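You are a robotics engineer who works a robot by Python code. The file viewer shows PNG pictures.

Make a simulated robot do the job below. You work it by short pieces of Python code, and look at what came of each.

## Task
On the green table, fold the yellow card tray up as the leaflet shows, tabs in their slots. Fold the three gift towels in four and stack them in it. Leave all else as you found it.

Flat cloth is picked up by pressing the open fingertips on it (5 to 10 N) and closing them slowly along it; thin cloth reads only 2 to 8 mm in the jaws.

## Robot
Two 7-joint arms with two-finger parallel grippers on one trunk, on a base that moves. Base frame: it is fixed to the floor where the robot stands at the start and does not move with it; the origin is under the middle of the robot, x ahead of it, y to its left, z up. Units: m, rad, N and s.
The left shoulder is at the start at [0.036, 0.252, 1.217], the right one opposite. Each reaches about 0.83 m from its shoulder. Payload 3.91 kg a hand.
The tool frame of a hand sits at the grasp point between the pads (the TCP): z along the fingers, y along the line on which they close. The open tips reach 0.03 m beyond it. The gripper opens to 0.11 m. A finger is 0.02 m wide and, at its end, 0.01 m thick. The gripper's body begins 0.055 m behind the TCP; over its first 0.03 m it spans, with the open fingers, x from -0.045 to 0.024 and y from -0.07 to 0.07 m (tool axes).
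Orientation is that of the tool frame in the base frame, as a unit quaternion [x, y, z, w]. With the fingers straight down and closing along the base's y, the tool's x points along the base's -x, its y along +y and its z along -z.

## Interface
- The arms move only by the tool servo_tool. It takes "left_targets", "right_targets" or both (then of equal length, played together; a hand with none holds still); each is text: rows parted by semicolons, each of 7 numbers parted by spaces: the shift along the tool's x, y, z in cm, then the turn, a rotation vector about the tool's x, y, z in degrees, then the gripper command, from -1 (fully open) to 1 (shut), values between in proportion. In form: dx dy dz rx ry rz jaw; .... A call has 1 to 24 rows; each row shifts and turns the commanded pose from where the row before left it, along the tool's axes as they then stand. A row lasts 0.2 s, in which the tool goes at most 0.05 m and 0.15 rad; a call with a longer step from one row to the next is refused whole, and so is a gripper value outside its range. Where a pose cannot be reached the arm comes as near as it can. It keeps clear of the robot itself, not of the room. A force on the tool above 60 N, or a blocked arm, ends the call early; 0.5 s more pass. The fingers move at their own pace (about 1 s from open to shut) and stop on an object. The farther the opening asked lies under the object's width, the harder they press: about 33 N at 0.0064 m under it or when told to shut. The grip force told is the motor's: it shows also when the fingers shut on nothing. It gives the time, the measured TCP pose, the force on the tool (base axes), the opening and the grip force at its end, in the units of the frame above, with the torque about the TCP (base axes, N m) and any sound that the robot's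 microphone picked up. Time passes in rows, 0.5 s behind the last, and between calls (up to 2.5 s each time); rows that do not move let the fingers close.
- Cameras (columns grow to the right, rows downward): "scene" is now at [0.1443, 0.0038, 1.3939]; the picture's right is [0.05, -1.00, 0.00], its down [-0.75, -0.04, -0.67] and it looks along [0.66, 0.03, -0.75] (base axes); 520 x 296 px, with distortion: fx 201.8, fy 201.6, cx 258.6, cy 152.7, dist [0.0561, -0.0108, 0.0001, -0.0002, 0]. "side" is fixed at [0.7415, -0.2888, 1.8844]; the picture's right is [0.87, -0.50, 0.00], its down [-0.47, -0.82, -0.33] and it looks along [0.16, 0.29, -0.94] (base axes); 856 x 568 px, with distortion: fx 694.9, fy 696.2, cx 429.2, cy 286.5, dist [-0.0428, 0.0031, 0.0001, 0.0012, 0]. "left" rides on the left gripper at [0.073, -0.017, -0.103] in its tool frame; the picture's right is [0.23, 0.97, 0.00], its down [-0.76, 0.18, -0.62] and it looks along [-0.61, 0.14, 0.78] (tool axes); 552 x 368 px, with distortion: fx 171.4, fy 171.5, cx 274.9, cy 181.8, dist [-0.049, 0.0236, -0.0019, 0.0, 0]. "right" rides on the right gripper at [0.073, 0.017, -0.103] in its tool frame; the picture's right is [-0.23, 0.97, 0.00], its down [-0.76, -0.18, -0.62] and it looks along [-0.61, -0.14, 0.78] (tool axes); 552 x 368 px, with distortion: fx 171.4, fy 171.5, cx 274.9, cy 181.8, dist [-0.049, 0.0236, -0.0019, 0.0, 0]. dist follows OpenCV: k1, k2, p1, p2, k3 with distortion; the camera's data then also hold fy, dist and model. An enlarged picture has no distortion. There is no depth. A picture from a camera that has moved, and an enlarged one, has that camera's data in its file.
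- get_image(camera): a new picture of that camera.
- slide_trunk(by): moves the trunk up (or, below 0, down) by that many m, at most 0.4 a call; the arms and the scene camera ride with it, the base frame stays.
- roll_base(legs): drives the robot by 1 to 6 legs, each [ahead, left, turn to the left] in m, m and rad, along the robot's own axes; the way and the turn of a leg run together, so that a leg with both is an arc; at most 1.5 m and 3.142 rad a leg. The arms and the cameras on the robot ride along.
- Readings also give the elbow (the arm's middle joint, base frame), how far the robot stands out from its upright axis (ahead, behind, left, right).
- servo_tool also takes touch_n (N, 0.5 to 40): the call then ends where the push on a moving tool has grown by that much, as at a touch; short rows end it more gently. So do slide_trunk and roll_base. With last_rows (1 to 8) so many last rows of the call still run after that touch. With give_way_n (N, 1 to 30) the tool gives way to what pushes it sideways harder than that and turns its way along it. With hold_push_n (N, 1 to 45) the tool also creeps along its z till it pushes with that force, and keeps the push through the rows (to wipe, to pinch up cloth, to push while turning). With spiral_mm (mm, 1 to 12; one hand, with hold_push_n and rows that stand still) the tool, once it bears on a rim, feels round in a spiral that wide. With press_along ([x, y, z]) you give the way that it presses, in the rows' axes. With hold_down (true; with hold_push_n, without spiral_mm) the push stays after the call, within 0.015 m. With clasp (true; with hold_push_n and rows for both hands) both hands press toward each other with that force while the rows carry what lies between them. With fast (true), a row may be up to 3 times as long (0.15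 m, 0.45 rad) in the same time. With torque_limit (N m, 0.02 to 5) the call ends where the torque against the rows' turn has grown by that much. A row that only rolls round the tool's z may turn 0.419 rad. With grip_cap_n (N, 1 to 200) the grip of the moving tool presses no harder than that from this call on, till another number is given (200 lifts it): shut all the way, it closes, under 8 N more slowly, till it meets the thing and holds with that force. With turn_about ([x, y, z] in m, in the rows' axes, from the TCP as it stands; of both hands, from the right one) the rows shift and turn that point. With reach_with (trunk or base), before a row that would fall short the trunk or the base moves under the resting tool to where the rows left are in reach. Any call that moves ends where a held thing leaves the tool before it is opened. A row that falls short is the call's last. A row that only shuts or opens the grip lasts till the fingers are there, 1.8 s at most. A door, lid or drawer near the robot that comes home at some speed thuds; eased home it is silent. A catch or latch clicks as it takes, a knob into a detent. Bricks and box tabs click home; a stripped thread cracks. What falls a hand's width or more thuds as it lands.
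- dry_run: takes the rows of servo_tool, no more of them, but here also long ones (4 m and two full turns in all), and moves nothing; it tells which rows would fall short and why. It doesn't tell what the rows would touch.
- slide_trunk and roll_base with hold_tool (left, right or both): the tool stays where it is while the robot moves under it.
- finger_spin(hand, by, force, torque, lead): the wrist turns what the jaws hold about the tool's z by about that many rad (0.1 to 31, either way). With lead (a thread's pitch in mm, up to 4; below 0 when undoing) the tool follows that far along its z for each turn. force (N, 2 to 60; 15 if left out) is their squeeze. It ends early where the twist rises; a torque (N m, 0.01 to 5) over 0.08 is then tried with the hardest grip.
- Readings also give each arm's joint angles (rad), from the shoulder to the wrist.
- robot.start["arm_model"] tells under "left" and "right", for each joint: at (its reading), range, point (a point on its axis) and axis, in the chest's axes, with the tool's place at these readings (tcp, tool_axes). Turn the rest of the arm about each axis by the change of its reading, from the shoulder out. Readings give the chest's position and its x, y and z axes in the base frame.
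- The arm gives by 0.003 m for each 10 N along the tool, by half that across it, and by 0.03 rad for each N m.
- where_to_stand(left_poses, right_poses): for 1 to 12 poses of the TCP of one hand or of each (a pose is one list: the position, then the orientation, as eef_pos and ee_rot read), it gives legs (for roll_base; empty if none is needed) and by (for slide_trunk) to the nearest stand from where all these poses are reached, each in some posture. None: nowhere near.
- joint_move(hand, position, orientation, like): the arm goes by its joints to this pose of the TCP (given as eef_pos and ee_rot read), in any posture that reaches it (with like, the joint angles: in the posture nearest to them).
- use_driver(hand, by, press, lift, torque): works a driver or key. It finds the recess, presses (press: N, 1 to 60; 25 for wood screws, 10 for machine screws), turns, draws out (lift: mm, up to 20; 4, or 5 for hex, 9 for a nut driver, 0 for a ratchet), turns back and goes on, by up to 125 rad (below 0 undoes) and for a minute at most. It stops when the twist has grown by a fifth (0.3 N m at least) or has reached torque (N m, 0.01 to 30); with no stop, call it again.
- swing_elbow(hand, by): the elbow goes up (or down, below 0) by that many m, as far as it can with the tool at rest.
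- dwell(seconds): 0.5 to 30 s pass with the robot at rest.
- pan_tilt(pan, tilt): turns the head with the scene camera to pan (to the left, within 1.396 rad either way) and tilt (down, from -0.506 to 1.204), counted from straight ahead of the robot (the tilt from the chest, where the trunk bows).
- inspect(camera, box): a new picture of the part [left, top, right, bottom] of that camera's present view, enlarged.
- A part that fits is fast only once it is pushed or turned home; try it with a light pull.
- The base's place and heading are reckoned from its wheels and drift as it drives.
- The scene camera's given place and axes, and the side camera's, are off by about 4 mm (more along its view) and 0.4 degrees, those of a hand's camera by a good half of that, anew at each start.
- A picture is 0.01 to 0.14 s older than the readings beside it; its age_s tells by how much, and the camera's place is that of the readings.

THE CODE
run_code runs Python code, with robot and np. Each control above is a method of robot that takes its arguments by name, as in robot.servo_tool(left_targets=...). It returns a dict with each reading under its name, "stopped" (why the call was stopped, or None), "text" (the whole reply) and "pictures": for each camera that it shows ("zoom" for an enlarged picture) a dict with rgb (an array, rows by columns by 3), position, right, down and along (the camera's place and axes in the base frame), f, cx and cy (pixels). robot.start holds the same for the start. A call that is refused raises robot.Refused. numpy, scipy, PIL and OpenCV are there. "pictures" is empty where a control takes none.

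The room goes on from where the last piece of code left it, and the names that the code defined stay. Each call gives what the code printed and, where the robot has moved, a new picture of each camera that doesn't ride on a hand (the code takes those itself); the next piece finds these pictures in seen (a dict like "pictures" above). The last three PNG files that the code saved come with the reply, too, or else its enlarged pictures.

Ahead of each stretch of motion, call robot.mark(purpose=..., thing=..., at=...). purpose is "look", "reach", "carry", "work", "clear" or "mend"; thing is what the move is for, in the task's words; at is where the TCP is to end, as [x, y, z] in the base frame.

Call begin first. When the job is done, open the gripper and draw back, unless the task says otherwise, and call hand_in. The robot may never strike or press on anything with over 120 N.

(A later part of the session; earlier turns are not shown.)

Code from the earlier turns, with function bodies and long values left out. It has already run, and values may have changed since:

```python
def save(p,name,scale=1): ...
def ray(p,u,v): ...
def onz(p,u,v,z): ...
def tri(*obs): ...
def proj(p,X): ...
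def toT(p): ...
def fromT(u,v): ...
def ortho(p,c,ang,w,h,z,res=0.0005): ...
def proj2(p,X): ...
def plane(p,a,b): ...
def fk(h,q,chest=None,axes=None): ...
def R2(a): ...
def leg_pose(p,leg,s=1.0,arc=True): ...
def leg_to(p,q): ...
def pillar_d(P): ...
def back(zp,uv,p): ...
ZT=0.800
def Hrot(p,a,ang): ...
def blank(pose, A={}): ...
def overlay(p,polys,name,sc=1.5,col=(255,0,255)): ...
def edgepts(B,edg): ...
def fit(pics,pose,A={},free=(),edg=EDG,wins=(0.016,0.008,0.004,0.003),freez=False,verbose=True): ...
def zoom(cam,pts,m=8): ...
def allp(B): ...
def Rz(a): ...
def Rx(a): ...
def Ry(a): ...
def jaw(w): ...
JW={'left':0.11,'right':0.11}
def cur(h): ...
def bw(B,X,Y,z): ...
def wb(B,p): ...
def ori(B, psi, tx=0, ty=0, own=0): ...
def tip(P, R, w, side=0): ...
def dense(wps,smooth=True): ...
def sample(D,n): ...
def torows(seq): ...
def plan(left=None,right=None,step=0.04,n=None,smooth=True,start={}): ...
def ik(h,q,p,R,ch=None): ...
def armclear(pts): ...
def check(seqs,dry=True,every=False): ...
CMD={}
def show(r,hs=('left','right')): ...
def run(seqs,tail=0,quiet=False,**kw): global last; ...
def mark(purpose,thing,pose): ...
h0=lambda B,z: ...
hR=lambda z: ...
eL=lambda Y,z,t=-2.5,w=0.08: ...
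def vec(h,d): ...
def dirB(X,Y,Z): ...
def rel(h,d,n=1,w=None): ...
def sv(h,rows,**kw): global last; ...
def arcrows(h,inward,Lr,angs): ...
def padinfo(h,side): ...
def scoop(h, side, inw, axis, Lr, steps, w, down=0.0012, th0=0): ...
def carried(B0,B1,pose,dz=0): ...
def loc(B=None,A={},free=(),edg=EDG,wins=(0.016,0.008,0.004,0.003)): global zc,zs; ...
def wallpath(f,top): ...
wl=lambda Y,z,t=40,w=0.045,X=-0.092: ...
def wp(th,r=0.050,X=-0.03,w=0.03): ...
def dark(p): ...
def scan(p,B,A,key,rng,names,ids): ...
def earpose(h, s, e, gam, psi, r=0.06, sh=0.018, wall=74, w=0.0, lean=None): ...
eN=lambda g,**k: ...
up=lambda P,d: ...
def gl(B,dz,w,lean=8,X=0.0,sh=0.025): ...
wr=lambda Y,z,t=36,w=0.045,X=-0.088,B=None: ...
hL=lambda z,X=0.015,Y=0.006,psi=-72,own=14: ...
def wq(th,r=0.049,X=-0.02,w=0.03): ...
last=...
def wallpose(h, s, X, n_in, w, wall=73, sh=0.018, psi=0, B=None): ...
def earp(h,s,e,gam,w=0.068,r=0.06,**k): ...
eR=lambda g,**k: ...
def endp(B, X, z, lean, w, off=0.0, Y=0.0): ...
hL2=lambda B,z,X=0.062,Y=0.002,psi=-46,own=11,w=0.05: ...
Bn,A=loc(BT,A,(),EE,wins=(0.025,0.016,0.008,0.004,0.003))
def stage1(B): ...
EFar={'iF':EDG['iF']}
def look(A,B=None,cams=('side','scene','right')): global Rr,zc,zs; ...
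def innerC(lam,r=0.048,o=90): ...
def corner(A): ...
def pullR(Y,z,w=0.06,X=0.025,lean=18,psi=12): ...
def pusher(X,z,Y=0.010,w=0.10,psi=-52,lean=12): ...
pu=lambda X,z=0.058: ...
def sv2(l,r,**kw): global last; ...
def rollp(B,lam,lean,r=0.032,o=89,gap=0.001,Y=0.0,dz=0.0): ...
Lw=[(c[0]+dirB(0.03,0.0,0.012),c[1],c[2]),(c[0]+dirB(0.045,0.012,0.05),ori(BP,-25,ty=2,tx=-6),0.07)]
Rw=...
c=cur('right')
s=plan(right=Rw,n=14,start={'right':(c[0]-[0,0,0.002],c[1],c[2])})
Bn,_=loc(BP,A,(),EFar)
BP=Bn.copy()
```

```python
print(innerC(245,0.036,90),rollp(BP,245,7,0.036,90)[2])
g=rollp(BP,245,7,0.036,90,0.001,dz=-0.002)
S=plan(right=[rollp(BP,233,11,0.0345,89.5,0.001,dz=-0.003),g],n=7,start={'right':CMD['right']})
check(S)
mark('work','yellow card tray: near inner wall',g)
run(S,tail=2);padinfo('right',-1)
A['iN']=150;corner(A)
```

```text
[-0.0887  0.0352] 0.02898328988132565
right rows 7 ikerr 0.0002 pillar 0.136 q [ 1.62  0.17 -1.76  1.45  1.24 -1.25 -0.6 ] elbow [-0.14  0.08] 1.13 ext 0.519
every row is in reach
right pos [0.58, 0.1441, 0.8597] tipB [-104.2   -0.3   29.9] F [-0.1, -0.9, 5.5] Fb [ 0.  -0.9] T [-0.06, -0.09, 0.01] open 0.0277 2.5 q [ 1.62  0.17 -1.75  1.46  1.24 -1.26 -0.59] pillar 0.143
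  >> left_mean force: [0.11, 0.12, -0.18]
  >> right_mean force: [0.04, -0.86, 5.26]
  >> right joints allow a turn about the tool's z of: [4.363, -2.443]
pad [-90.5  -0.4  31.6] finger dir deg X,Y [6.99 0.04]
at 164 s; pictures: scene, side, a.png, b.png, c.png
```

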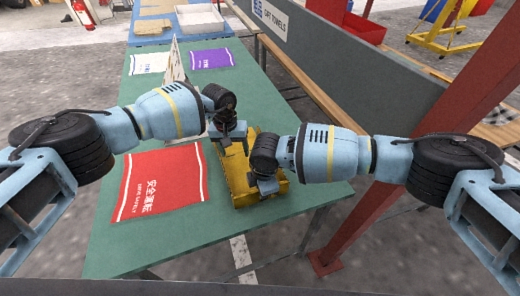

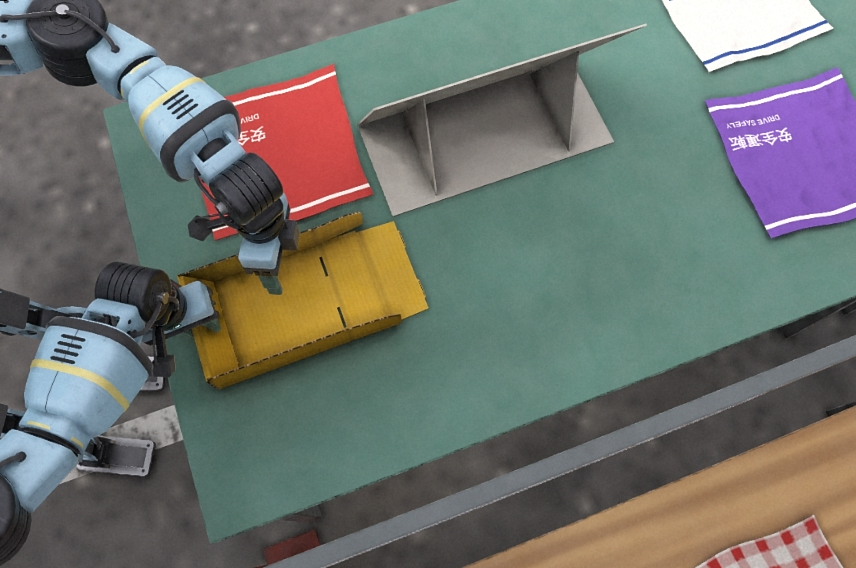

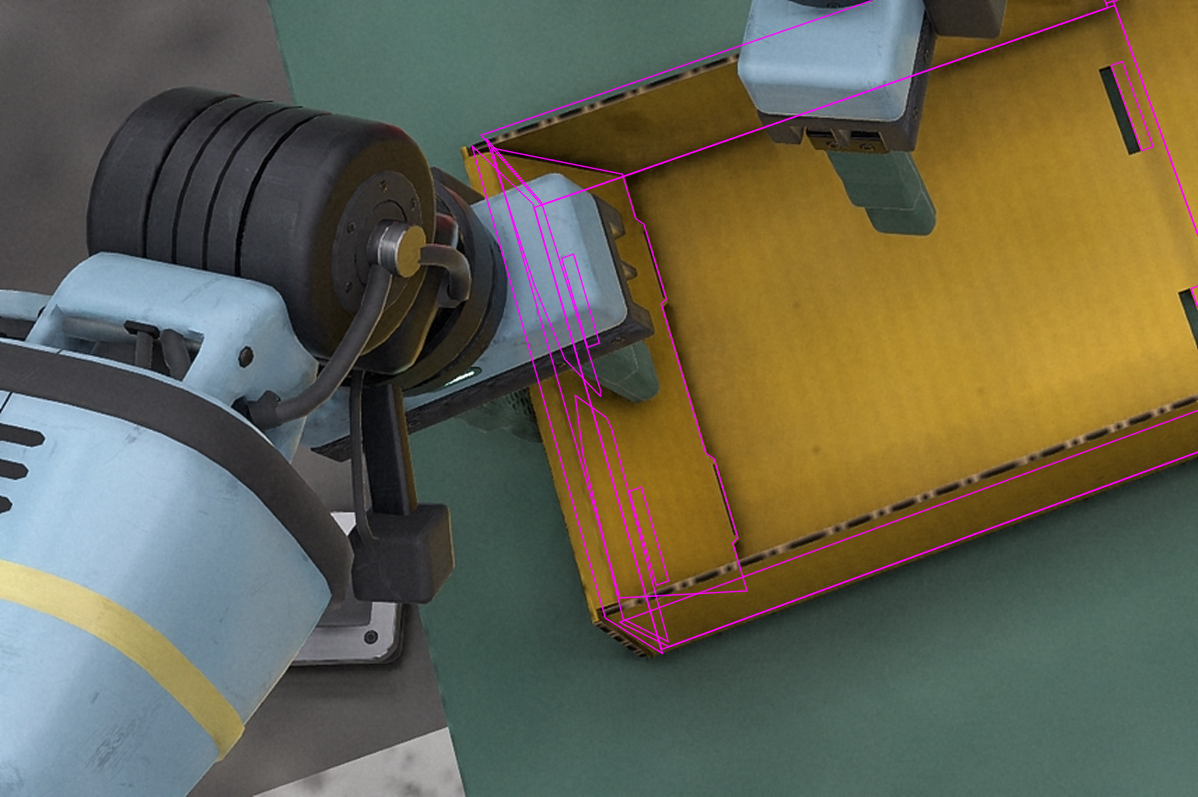

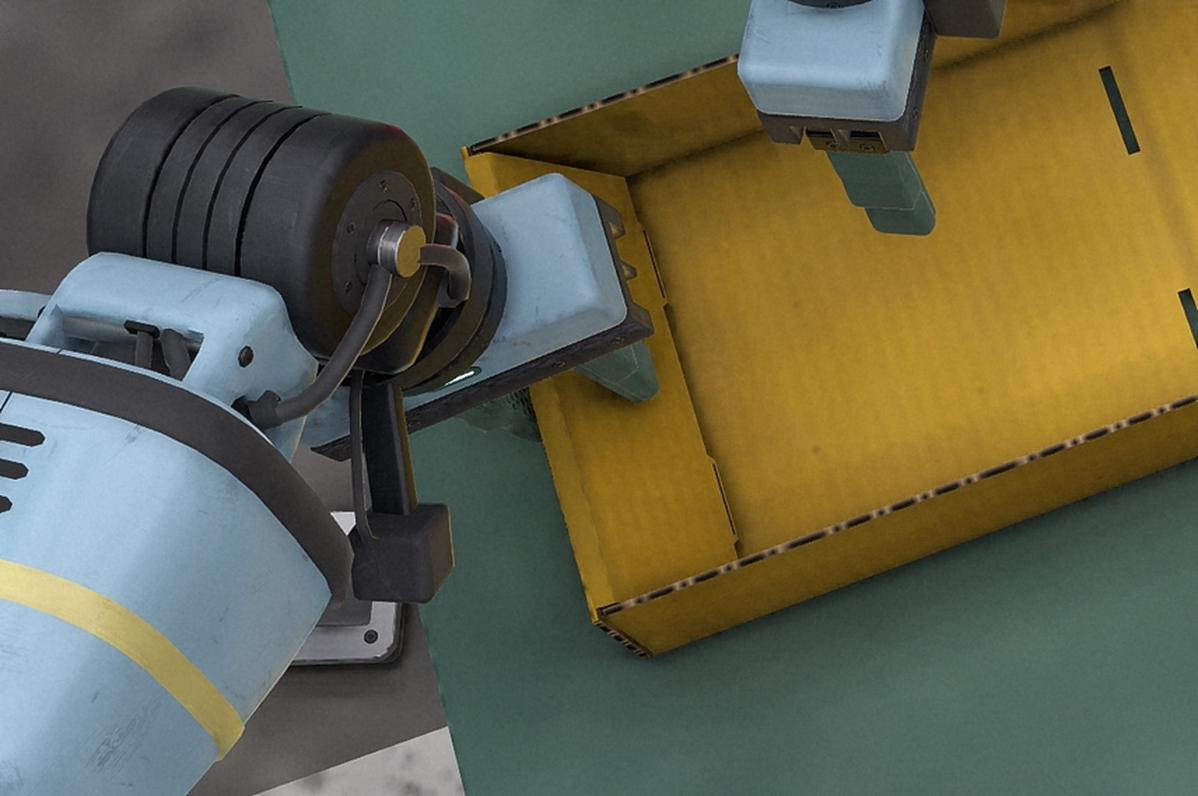

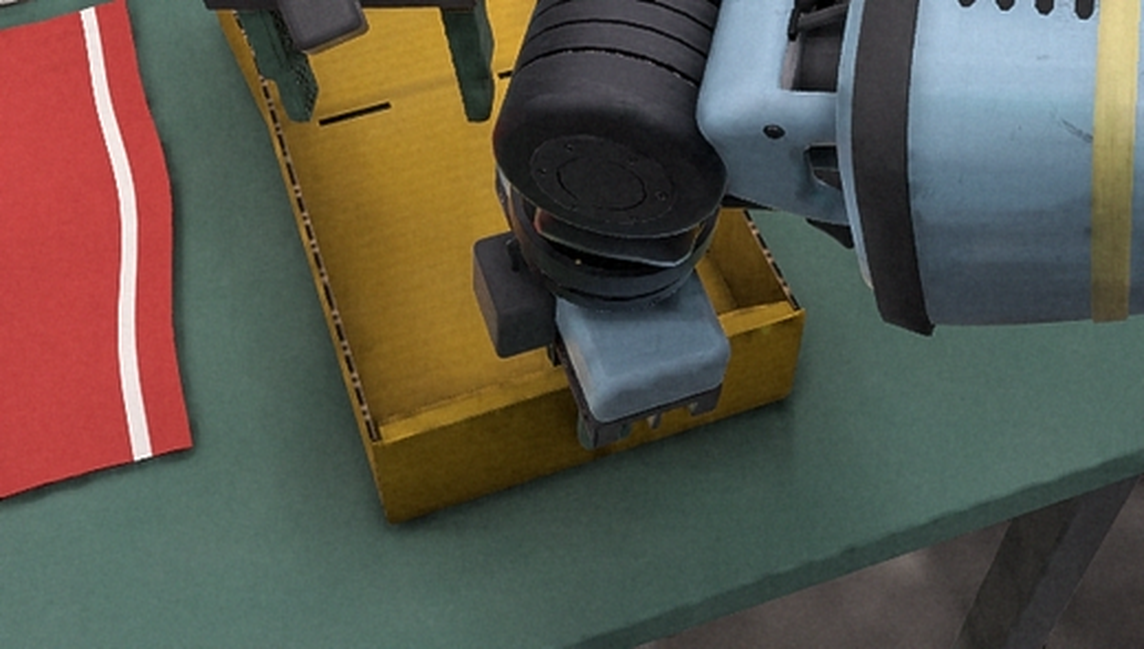

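```python
Bn,_=loc(BP,A,(),EFar,wins=(0.008,0.004,0.003));print(wb(BP,[*Bn[:2],ZT]))
BP=np.array([Bn[0],Bn[1],Bn[2]])
p,R,_=cur('right');print(wb(BP,p+R[:,2]*0.03));padinfo('right',1);padinfo('right',-1)
```

```text
n 19 mad mm 0.08 [ 0.682   0.1291 -0.1528  0.8015] deg -8.76 {}
 table [0.1814 0.3068] 0.5
[-0.0048  0.0002  0.    ]
[-0.0994 -0.0007  0.0299]
pad [-113.1   -0.7   28.2] finger dir deg X,Y [6.99 0.05]
pad [-85.7  -0.7  31.6] finger dir deg X,Y [6.99 0.05]
at 164 s; pictures: 378_zoom.png, 380_zoom.png
```

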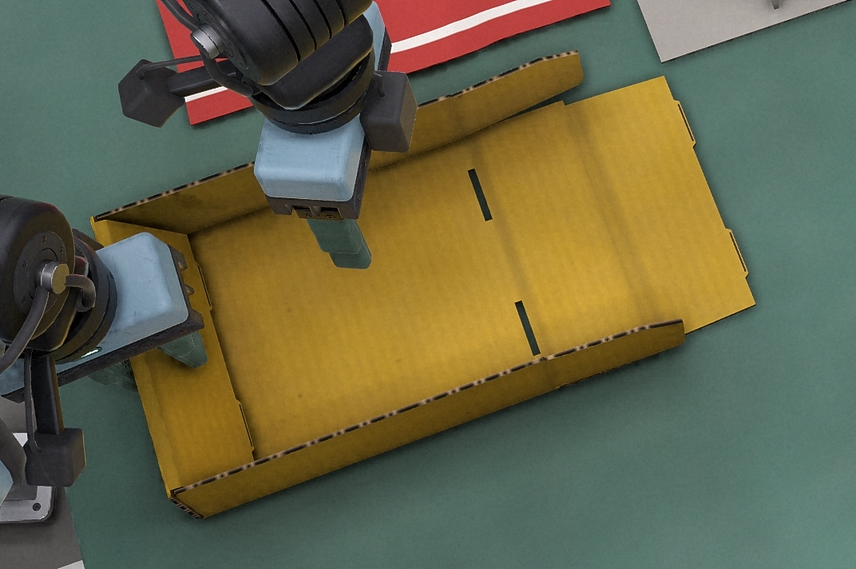

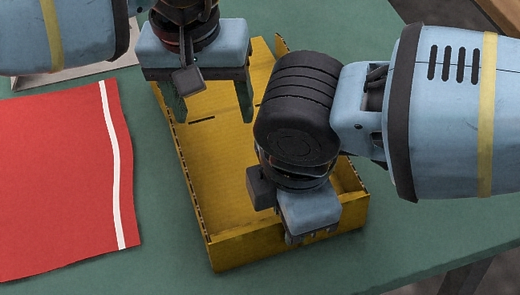

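```python
g1=tip(bw(BP,-0.1035,0,0.025),ori(BP,90,ty=-3.5),0.019)
g2=tip(bw(BP,-0.1075,0,0.0215),ori(BP,90),0.008)
S=plan(right=[g1,g2],n=7,start={'right':CMD['right']})
check(S,dry=False)
mark('work','yellow card tray: near inner wall into its slots',g2)
run(S,tail=4,grip_cap_n=25);padinfo('right',-1);padinfo('right',1)
A['iN']=180;corner(A)
```

```text
right rows 7 ikerr 0.0001 pillar 0.145 q [ 1.6   0.13 -1.74  1.35  1.35 -1.32 -0.68] elbow [-0.13  0.09] 1.12 ext 0.537
right pos [0.5781, 0.145, 0.8589] tipB [-104.5   -0.1   28.9] F [5.3, -1.0, 15.2] Fb [ 5.4 -0.2] T [-0.18, -0.51, 0.02] open 0.0199 24.8 q [ 1.61  0.14 -1.73  1.37  1.34 -1.32 -0.67] pillar 0.151
  >> left_mean force: [0.1, 0.14, -0.24]
  >> right_mean force: [5.33, -1.17, 15.15]
  >> right joints allow a turn about the tool's z of: [4.189, -2.269]
pad [-94.6  -0.1  29.1] finger dir deg X,Y [ 1.06 -0.  ]
pad [-114.5   -0.1   28.7] finger dir deg X,Y [ 1.06 -0.  ]
at 166 s; pictures: scene, side, a.png, b.png, c.png
```

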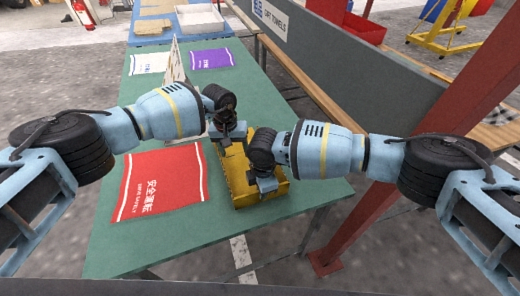

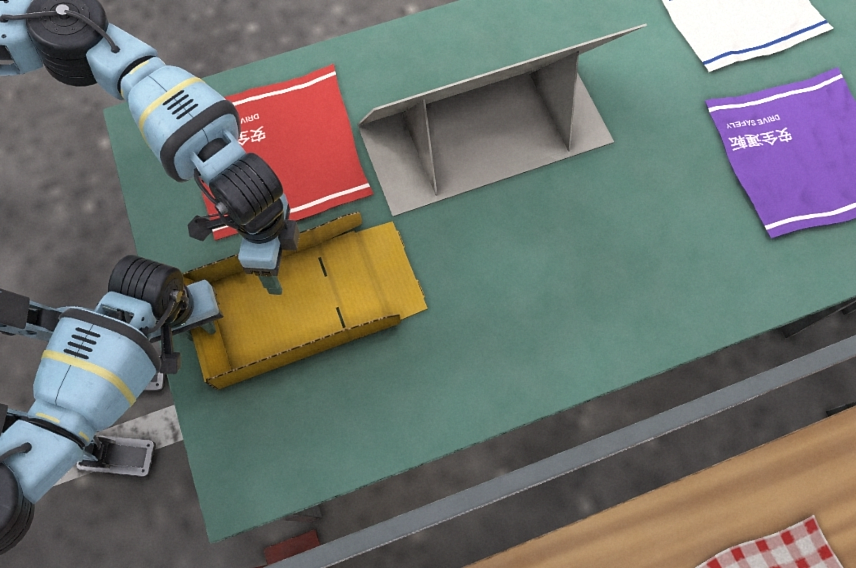

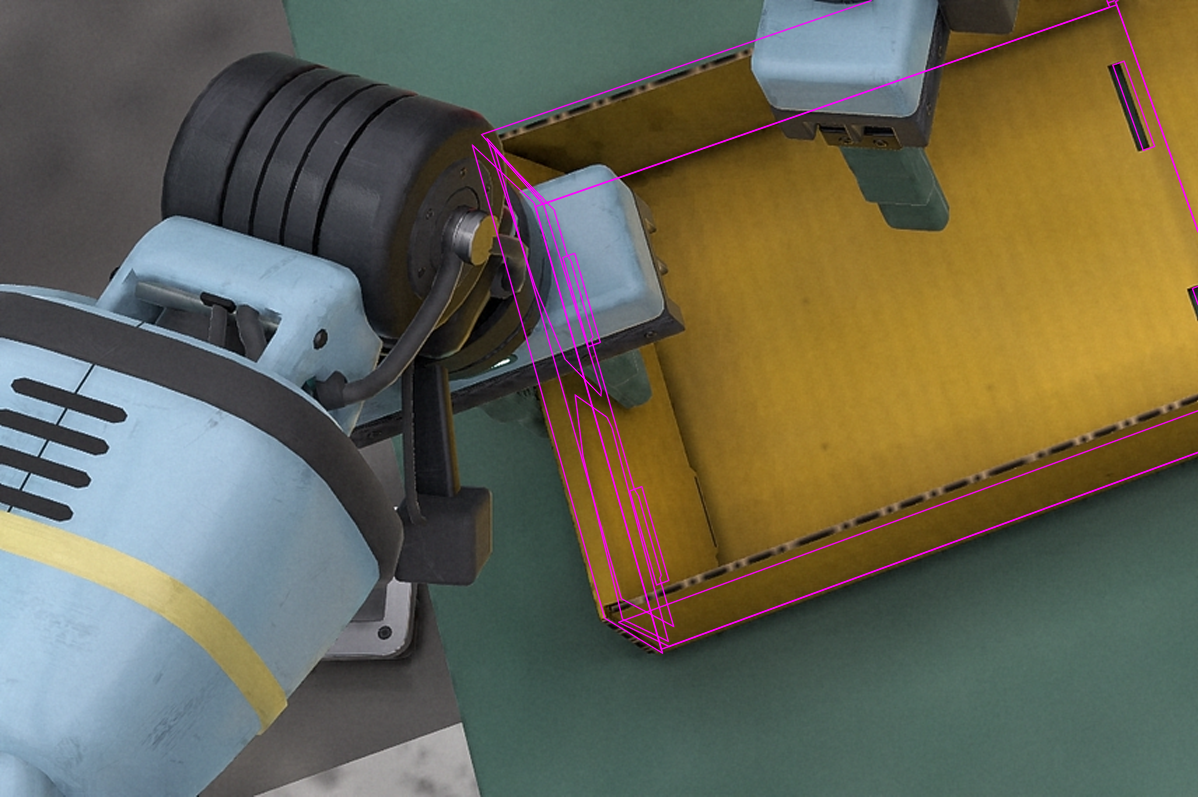

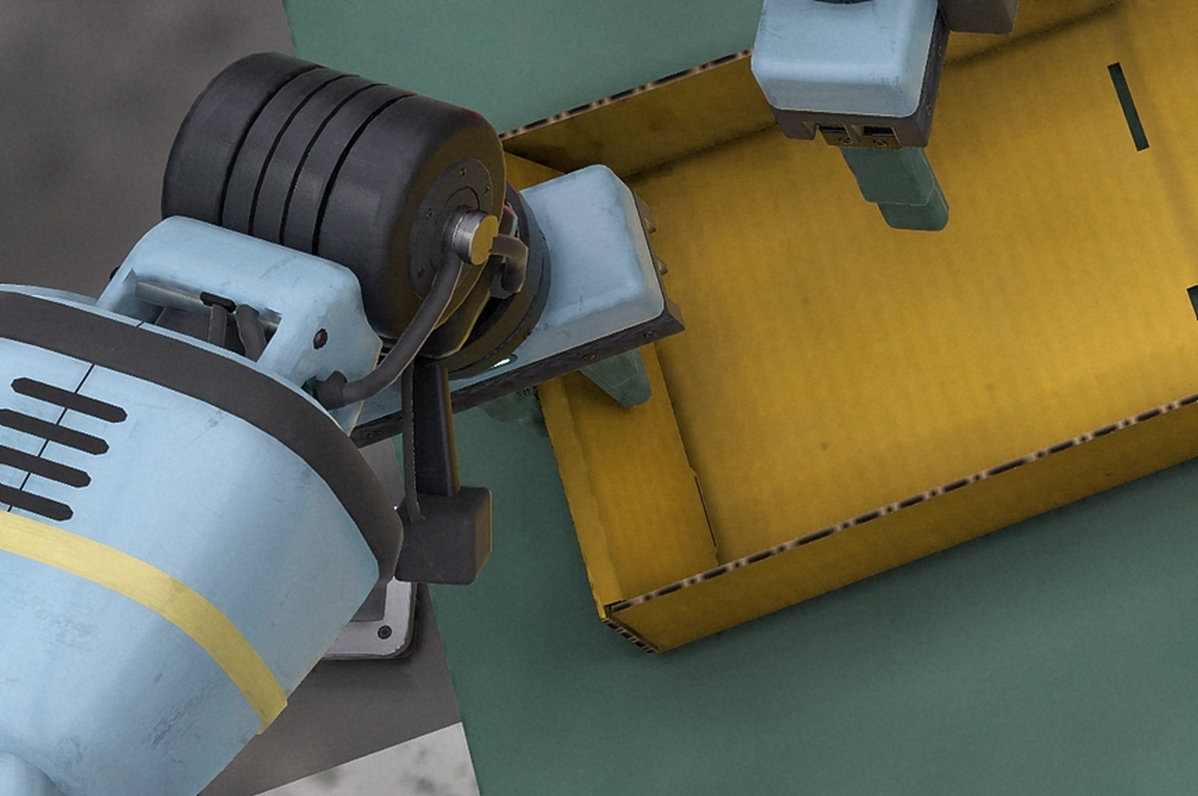

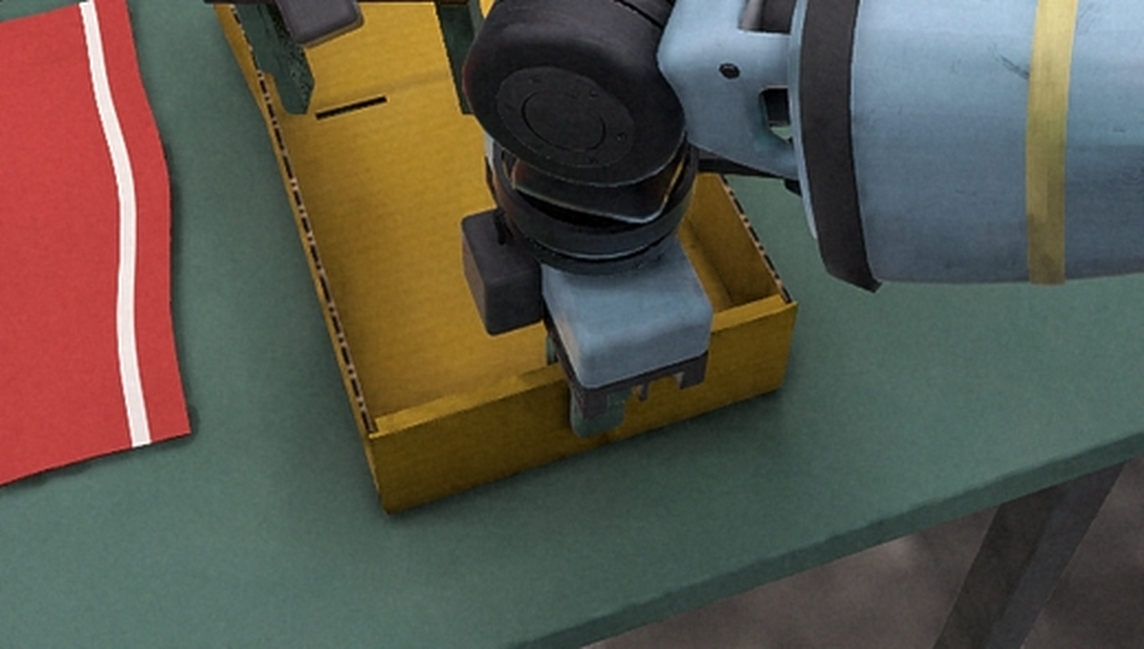

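```python
g3=tip(bw(BP,-0.1065,0,0.0300),ori(BP,90),0.008)
S=plan(right=[g3],n=3,start={'right':CMD['right']})
mark('work','yellow card tray: near inner wall into its slots',g3)
run(S,tail=4);padinfo('right',-1);padinfo('right',1)
corner(A)
```

```text
right pos [0.5755, 0.1451, 0.8601] tipB [-107.4   -0.4   30.1] F [0.9, 0.0, 1.6] Fb [0.9 0.1] T [-0.14, -0.42, 0.03] open 0.0198 24.1 q [ 1.61  0.14 -1.73  1.38  1.35 -1.33 -0.67] pillar 0.150
  >> left_mean force: [0.1, 0.15, -0.21]
  >> right_mean force: [0.73, 0.08, 1.45]
  >> right joints allow a turn about the tool's z of: [4.189, -2.269]
pad [-97.5  -0.4  30.2] finger dir deg X,Y [ 0.41 -0.05]
pad [-117.3   -0.4   30. ] finger dir deg X,Y [ 0.41 -0.05]
at 168 s; pictures: scene, side, a.png, b.png, c.png
```

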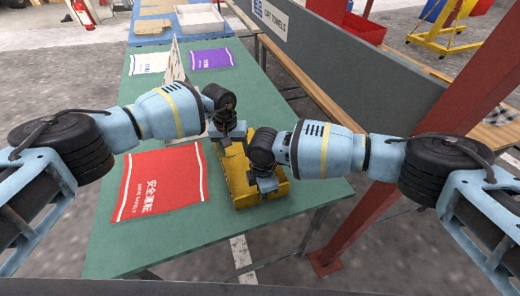

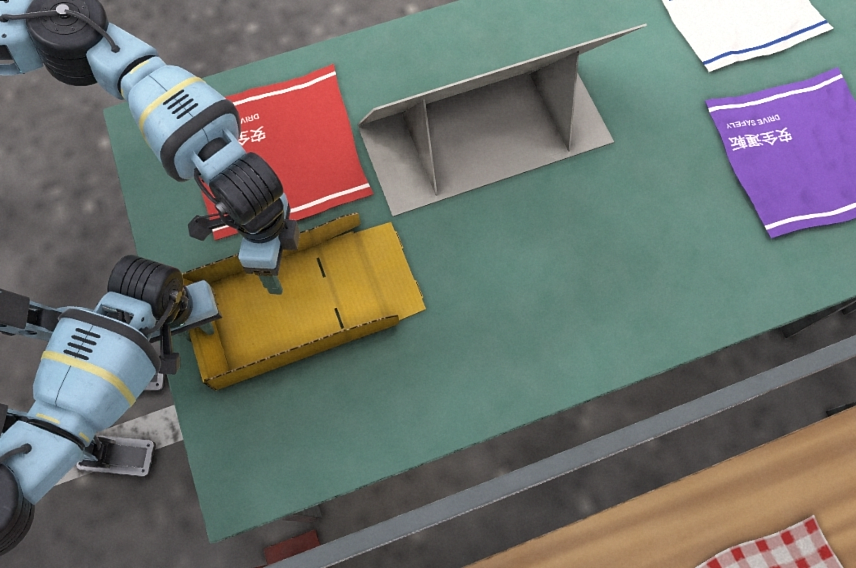

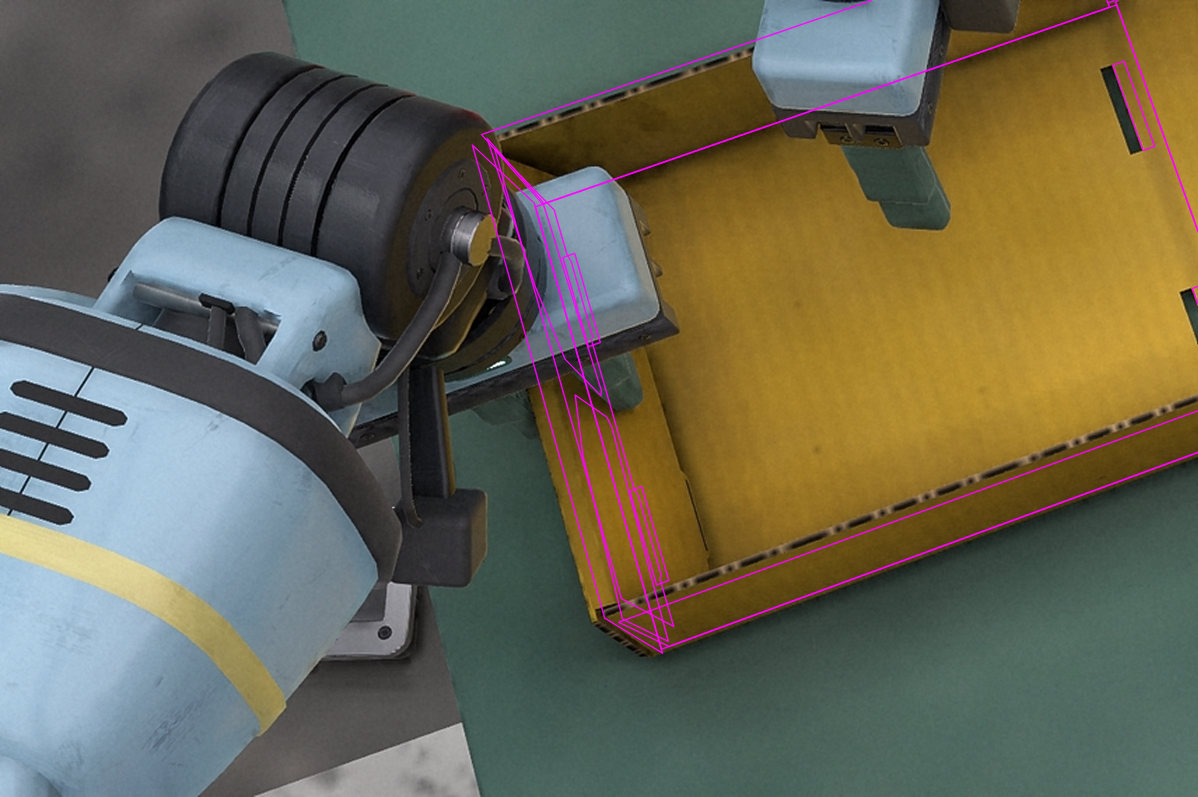

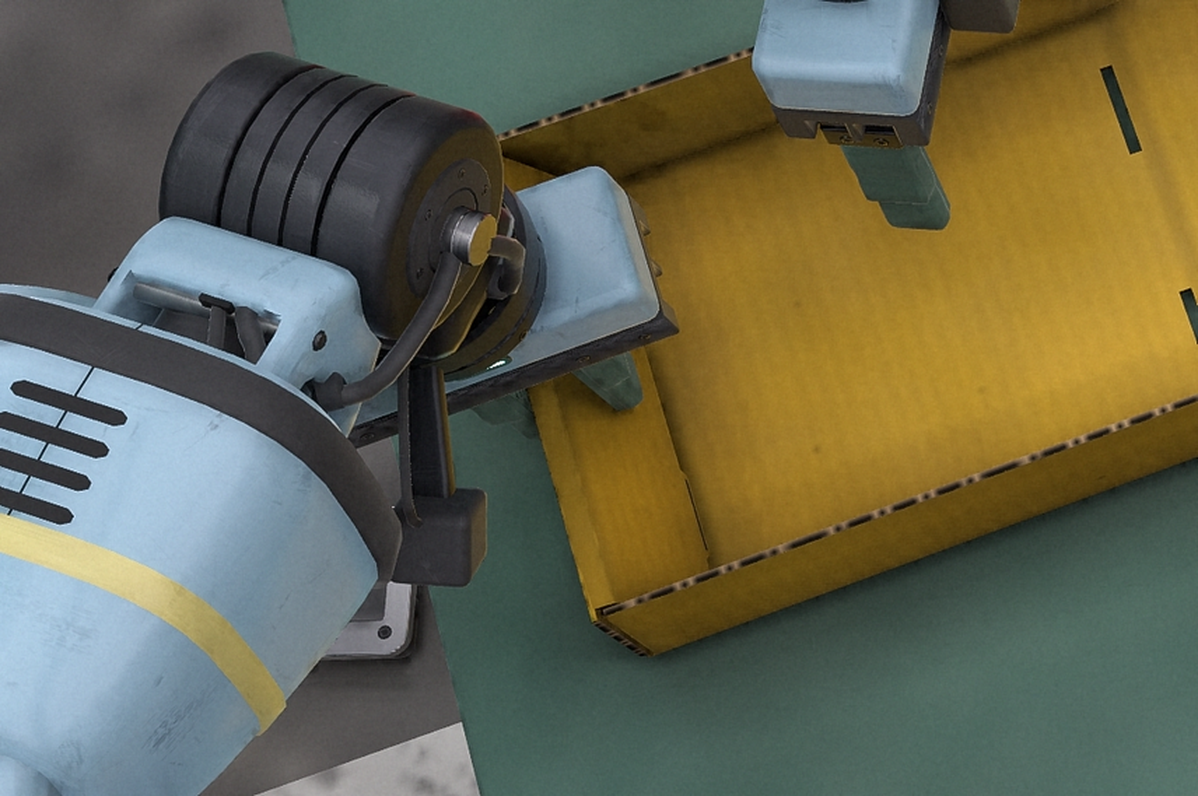

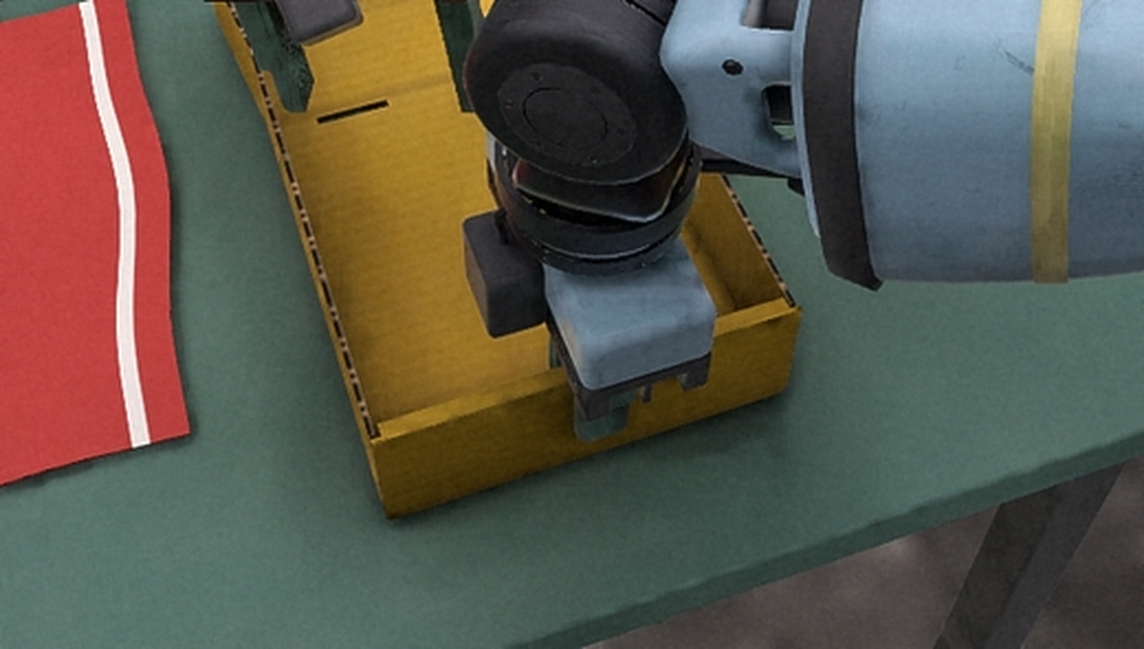

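```python
Bn,_=loc(BP,A,(),EFar,wins=(0.008,0.004,0.003));print(wb(BP,[*Bn[:2],ZT]))
BP=np.array(Bn)
pts=[bw(BP,x,y,z) for x in(-0.125,-0.07) for y in(-0.1,0.0) for z in (0,0.07)]
z1=zoom('side',pts,4);save(z1,'a.png',1.4)
pts=[bw(BP,x,y,z) for x in(-0.125,-0.07) for y in(-0.1,0.1) for z in (0,0.07)]
z2=zoom('left',pts,6);save(z2,'b.png',2)
z3=zoom('right',[bw(BP,x,y,z) for x in(-0.14,-0.06) for y in(-0.03,0.1) for z in (0,0.07)],6);save(z3,'c.png',2)
```

```text
n 19 mad mm 0.05 [ 0.6774  0.13   -0.1522  0.8015] deg -8.72 {}
 table [0.1768 0.307 ] 0.5
[-0.0047  0.0002  0.    ]
at 168 s; pictures: a.png, b.png, c.png
```

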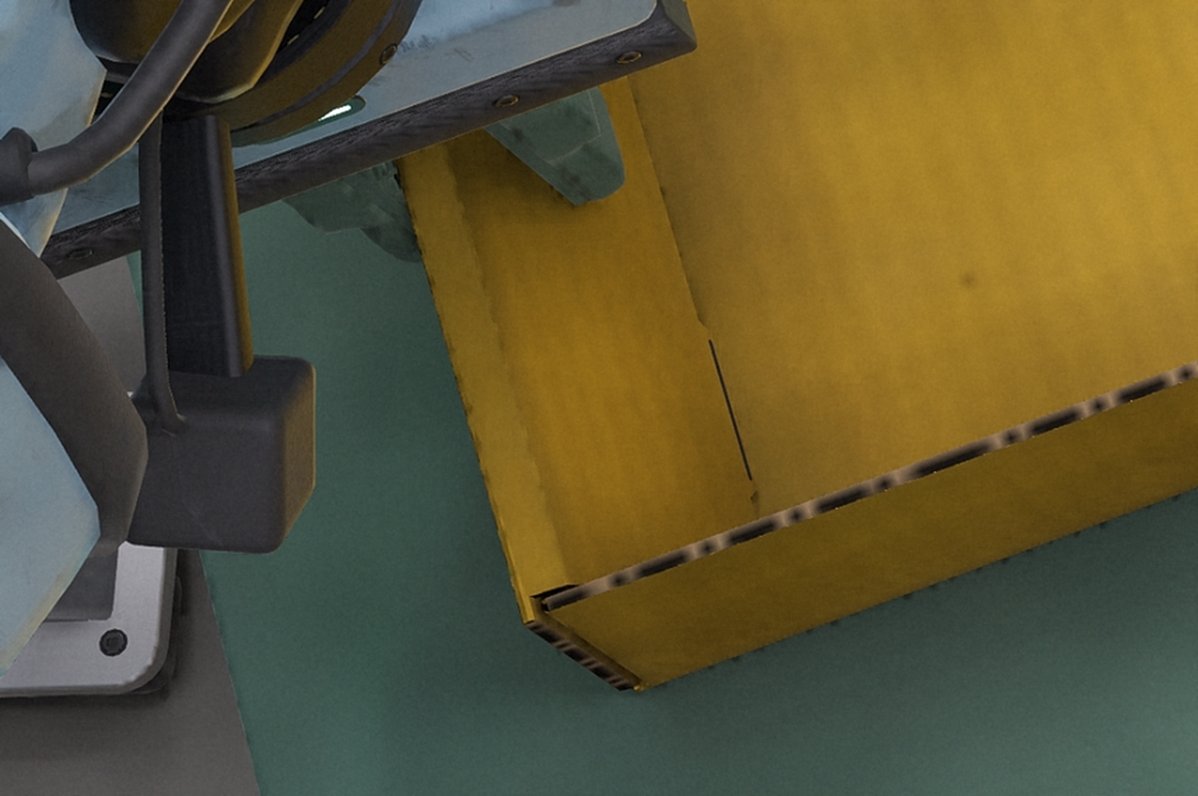

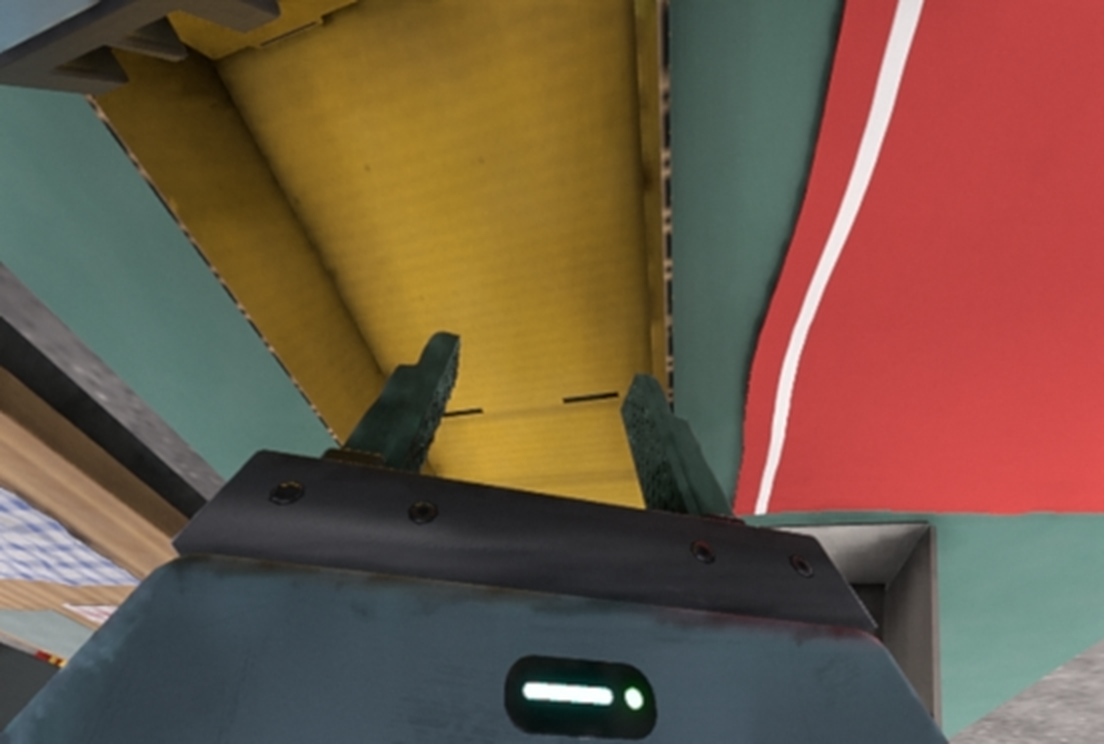

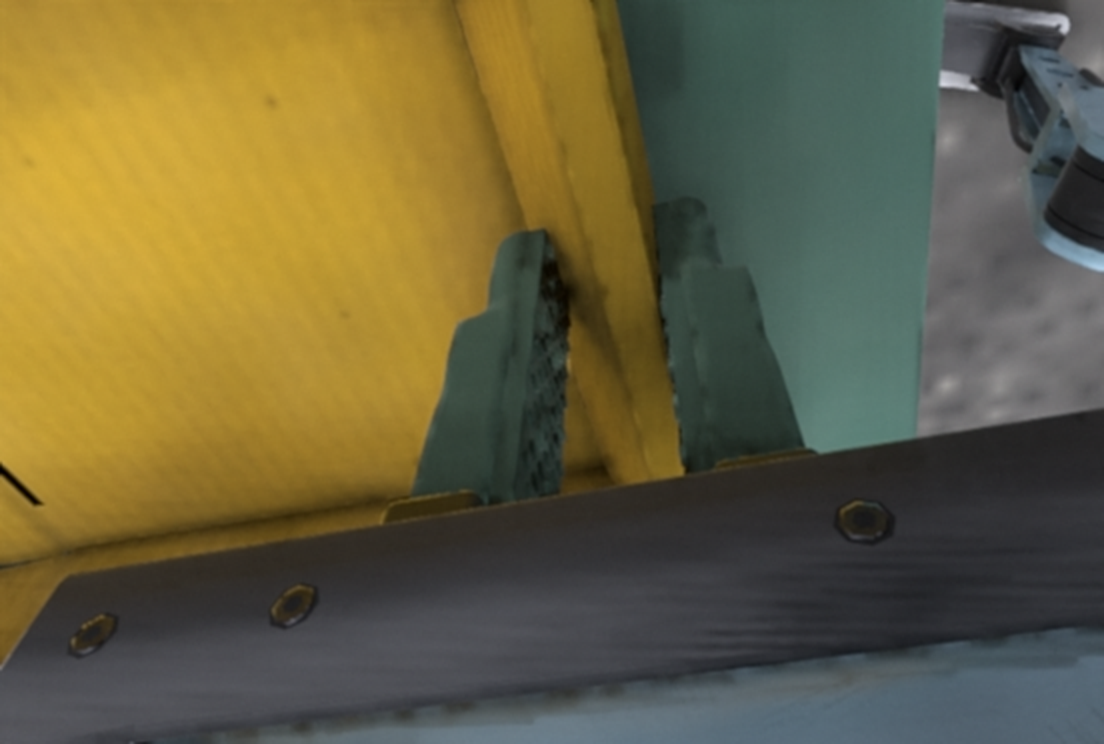

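```python
def dw(B,z,w,lean=0,xo=-0.1135,Y=0.0):
    R=ori(B,90,ty=-lean);return tip(bw(B,xo,Y,z),R,w,+1)
padinfo('right',1)
W=[dw(BP,0.030,0.024),dw(BP,0.029,0.027),dw(BP,0.018,0.031),dw(BP,0.0045,0.034)]
S=plan(right=W,n=8,start={'right':(CMD['right'][0],CMD['right'][1],0.021)})
for s in S['right']: print((wb(BP,s[0]+s[1][:,2]*0.03)*1000).round(1),round(s[2],4))
```

```text
pad [-112.7   -0.6   30. ] finger dir deg X,Y [ 0.41 -0.05]
[-101.8   -0.2   30. ] 0.021
[-99.6   0.   28. ] 0.0275
[-98.8  -0.   24.7] 0.0288
[-98.4  -0.   21.3] 0.0299
[-98.   -0.   17.9] 0.031
[-97.5   0.   14.6] 0.0318
[-97.1  -0.   11.2] 0.0325
[-96.8  -0.    7.9] 0.0333
[-96.5  -0.    4.5] 0.034
at 168 s; pictures: none, as the robot has not moved
```

```python
S['right']=[S['right'][0],dw(BP,0.030,0.0245),dw(BP,0.0295,0.0275)]+S['right'][2:]
mark('work','yellow card tray: near inner wall into its slots',S['right'][-1])
run(S,tail=1,grip_cap_n=200);padinfo('right',-1);padinfo('right',1)
def close3():
    pts=[bw(BP,x,y,z) for x in(-0.125,-0.06) for y in(-0.1,0.1) for z in (0,0.07)]
    z1=zoom('side',pts,4);save(z1,'a.png',1.4)
    z2=robot.get_image(camera='left')['pictures']['left'];save(z2,'b.png',2)
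    z3=robot.get_image(camera='right')['pictures']['right'];save(z3,'c.png',2)
close3()
```

```text
right pos [0.5801, 0.1451, 0.8341] tipB [-98.6   0.1   4.1] F [-0.4, 0.4, 3.1] Fb [-0.5  0.3] T [-0.05, -0.04, 0.01] open 0.0328 1.9 q [ 1.58  0.1  -1.76  1.29  1.35 -1.29 -0.71] pillar 0.161
  >> right joints allow a turn about the tool's z of: [3.84, -2.269]
pad [-82.2   0.1   4. ] finger dir deg X,Y [-0.32 -0.02]
pad [-115.     0.2    4.2] finger dir deg X,Y [-0.32 -0.02]
at 170 s; pictures: scene, side, a.png, b.png, c.png
```

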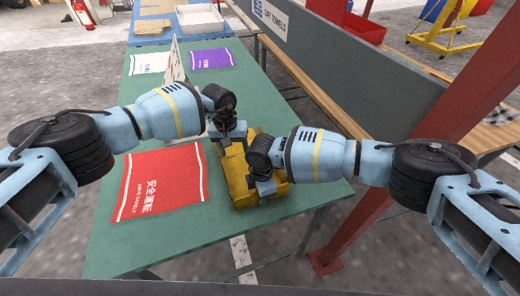

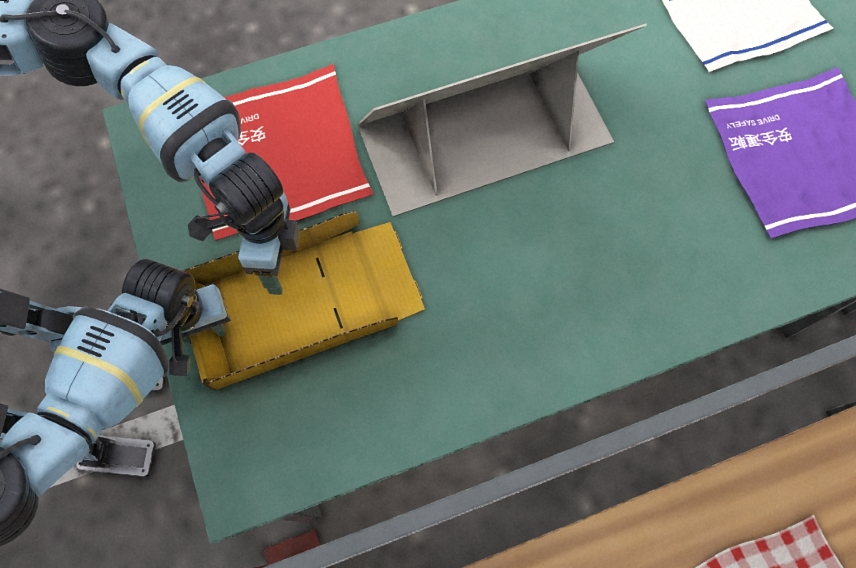

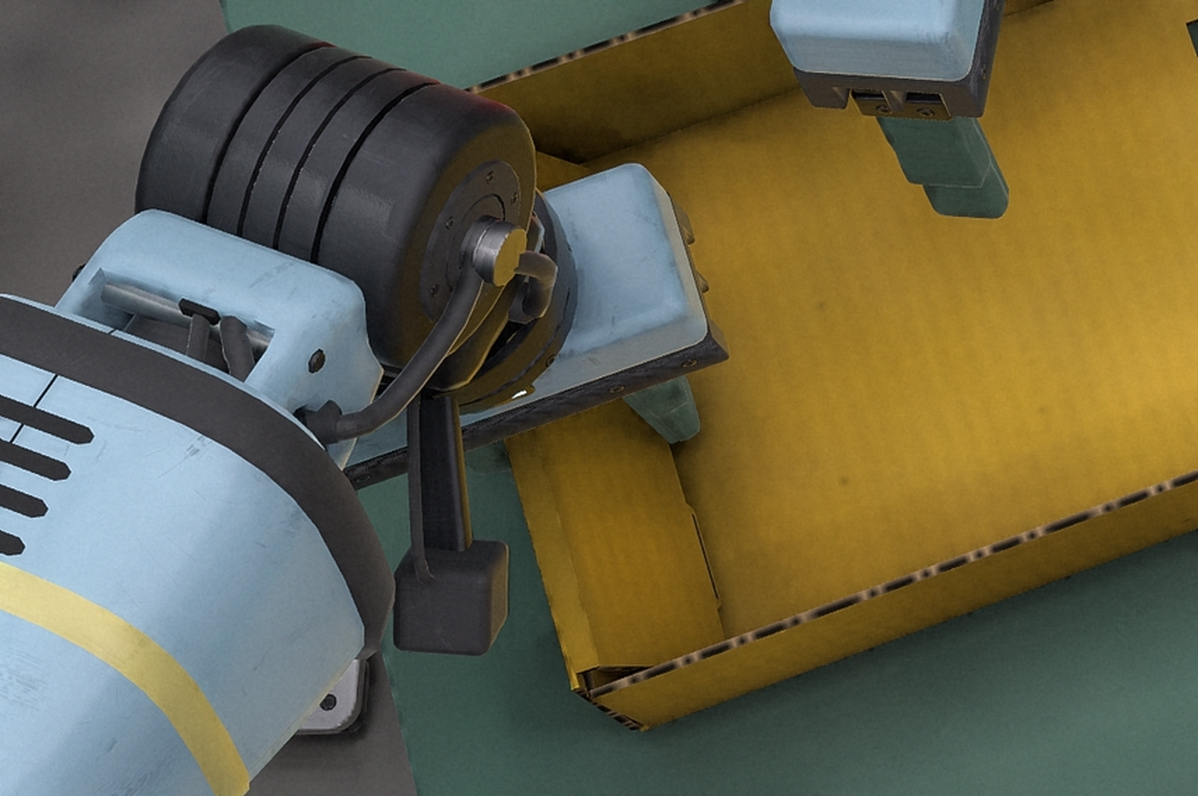

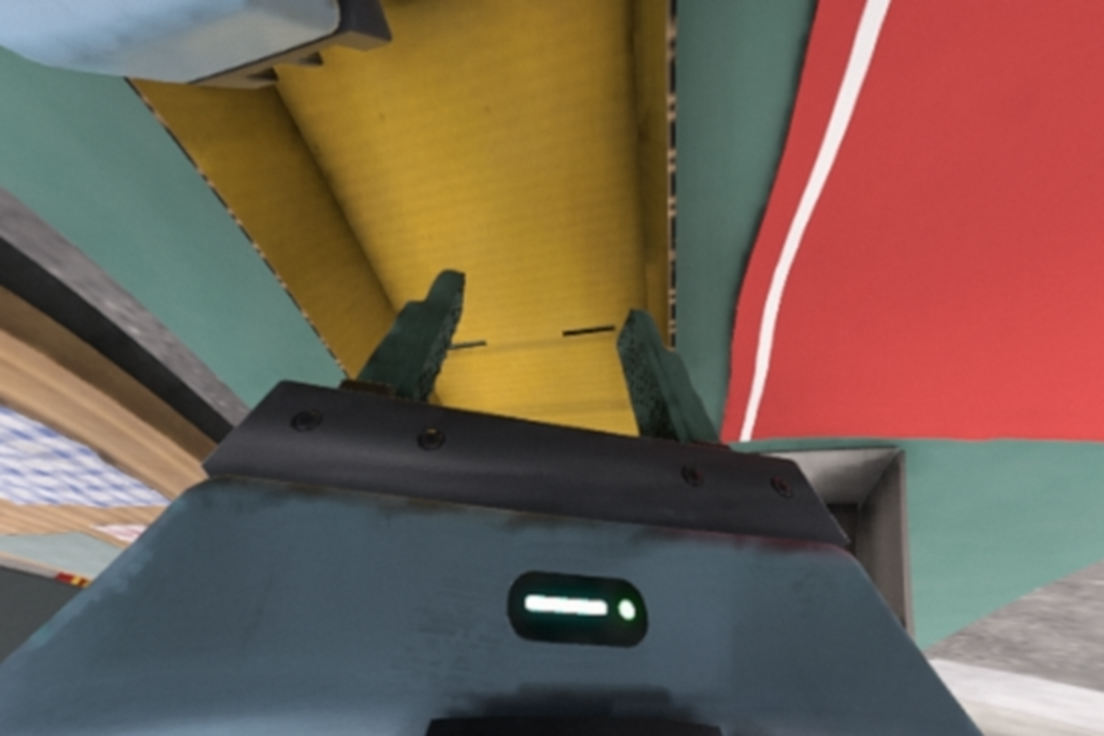

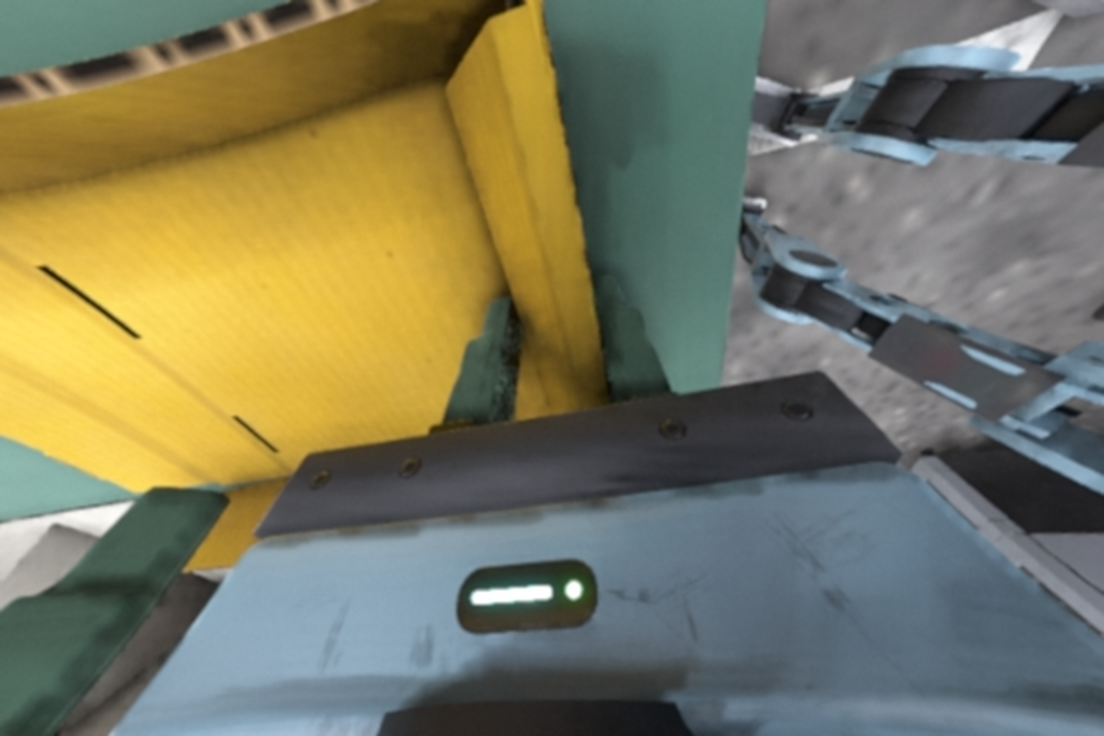

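```python
W=[dw(BP,0.0055,0.024,xo=-0.114),dw(BP,0.006,0.011,xo=-0.1135)]
S=plan(right=W,n=5,start={'right':CMD['right']})
S['right'][-1]=(S['right'][-1][0],S['right'][-1][1],0.003)
mark('work','yellow card tray: near inner wall into its slots',S['right'][-1])
run(S,tail=3,grip_cap_n=28);padinfo('right',-1);padinfo('right',1)
close3()
```

```text
right pos [0.5686, 0.1464, 0.835] tipB [-110.2   -0.2    5. ] F [-0.5, 0.7, 1.8] Fb [-0.6  0.6] T [-0.22, -0.04, -0.01] open 0.009 28.2 q [ 1.58  0.13 -1.76  1.36  1.34 -1.29 -0.67] pillar 0.154
  >> left_mean force: [0.03, 0.06, -0.23]
  >> right_mean force: [-0.01, 0.28, 1.19]
  >> right joints allow a turn about the tool's z of: [4.363, -2.269]
pad [-105.7   -0.2    5. ] finger dir deg X,Y [-0.34  0.14]
pad [-114.7   -0.2    5. ] finger dir deg X,Y [-0.34  0.14]
at 172 s; pictures: scene, side, a.png, b.png, c.png
```

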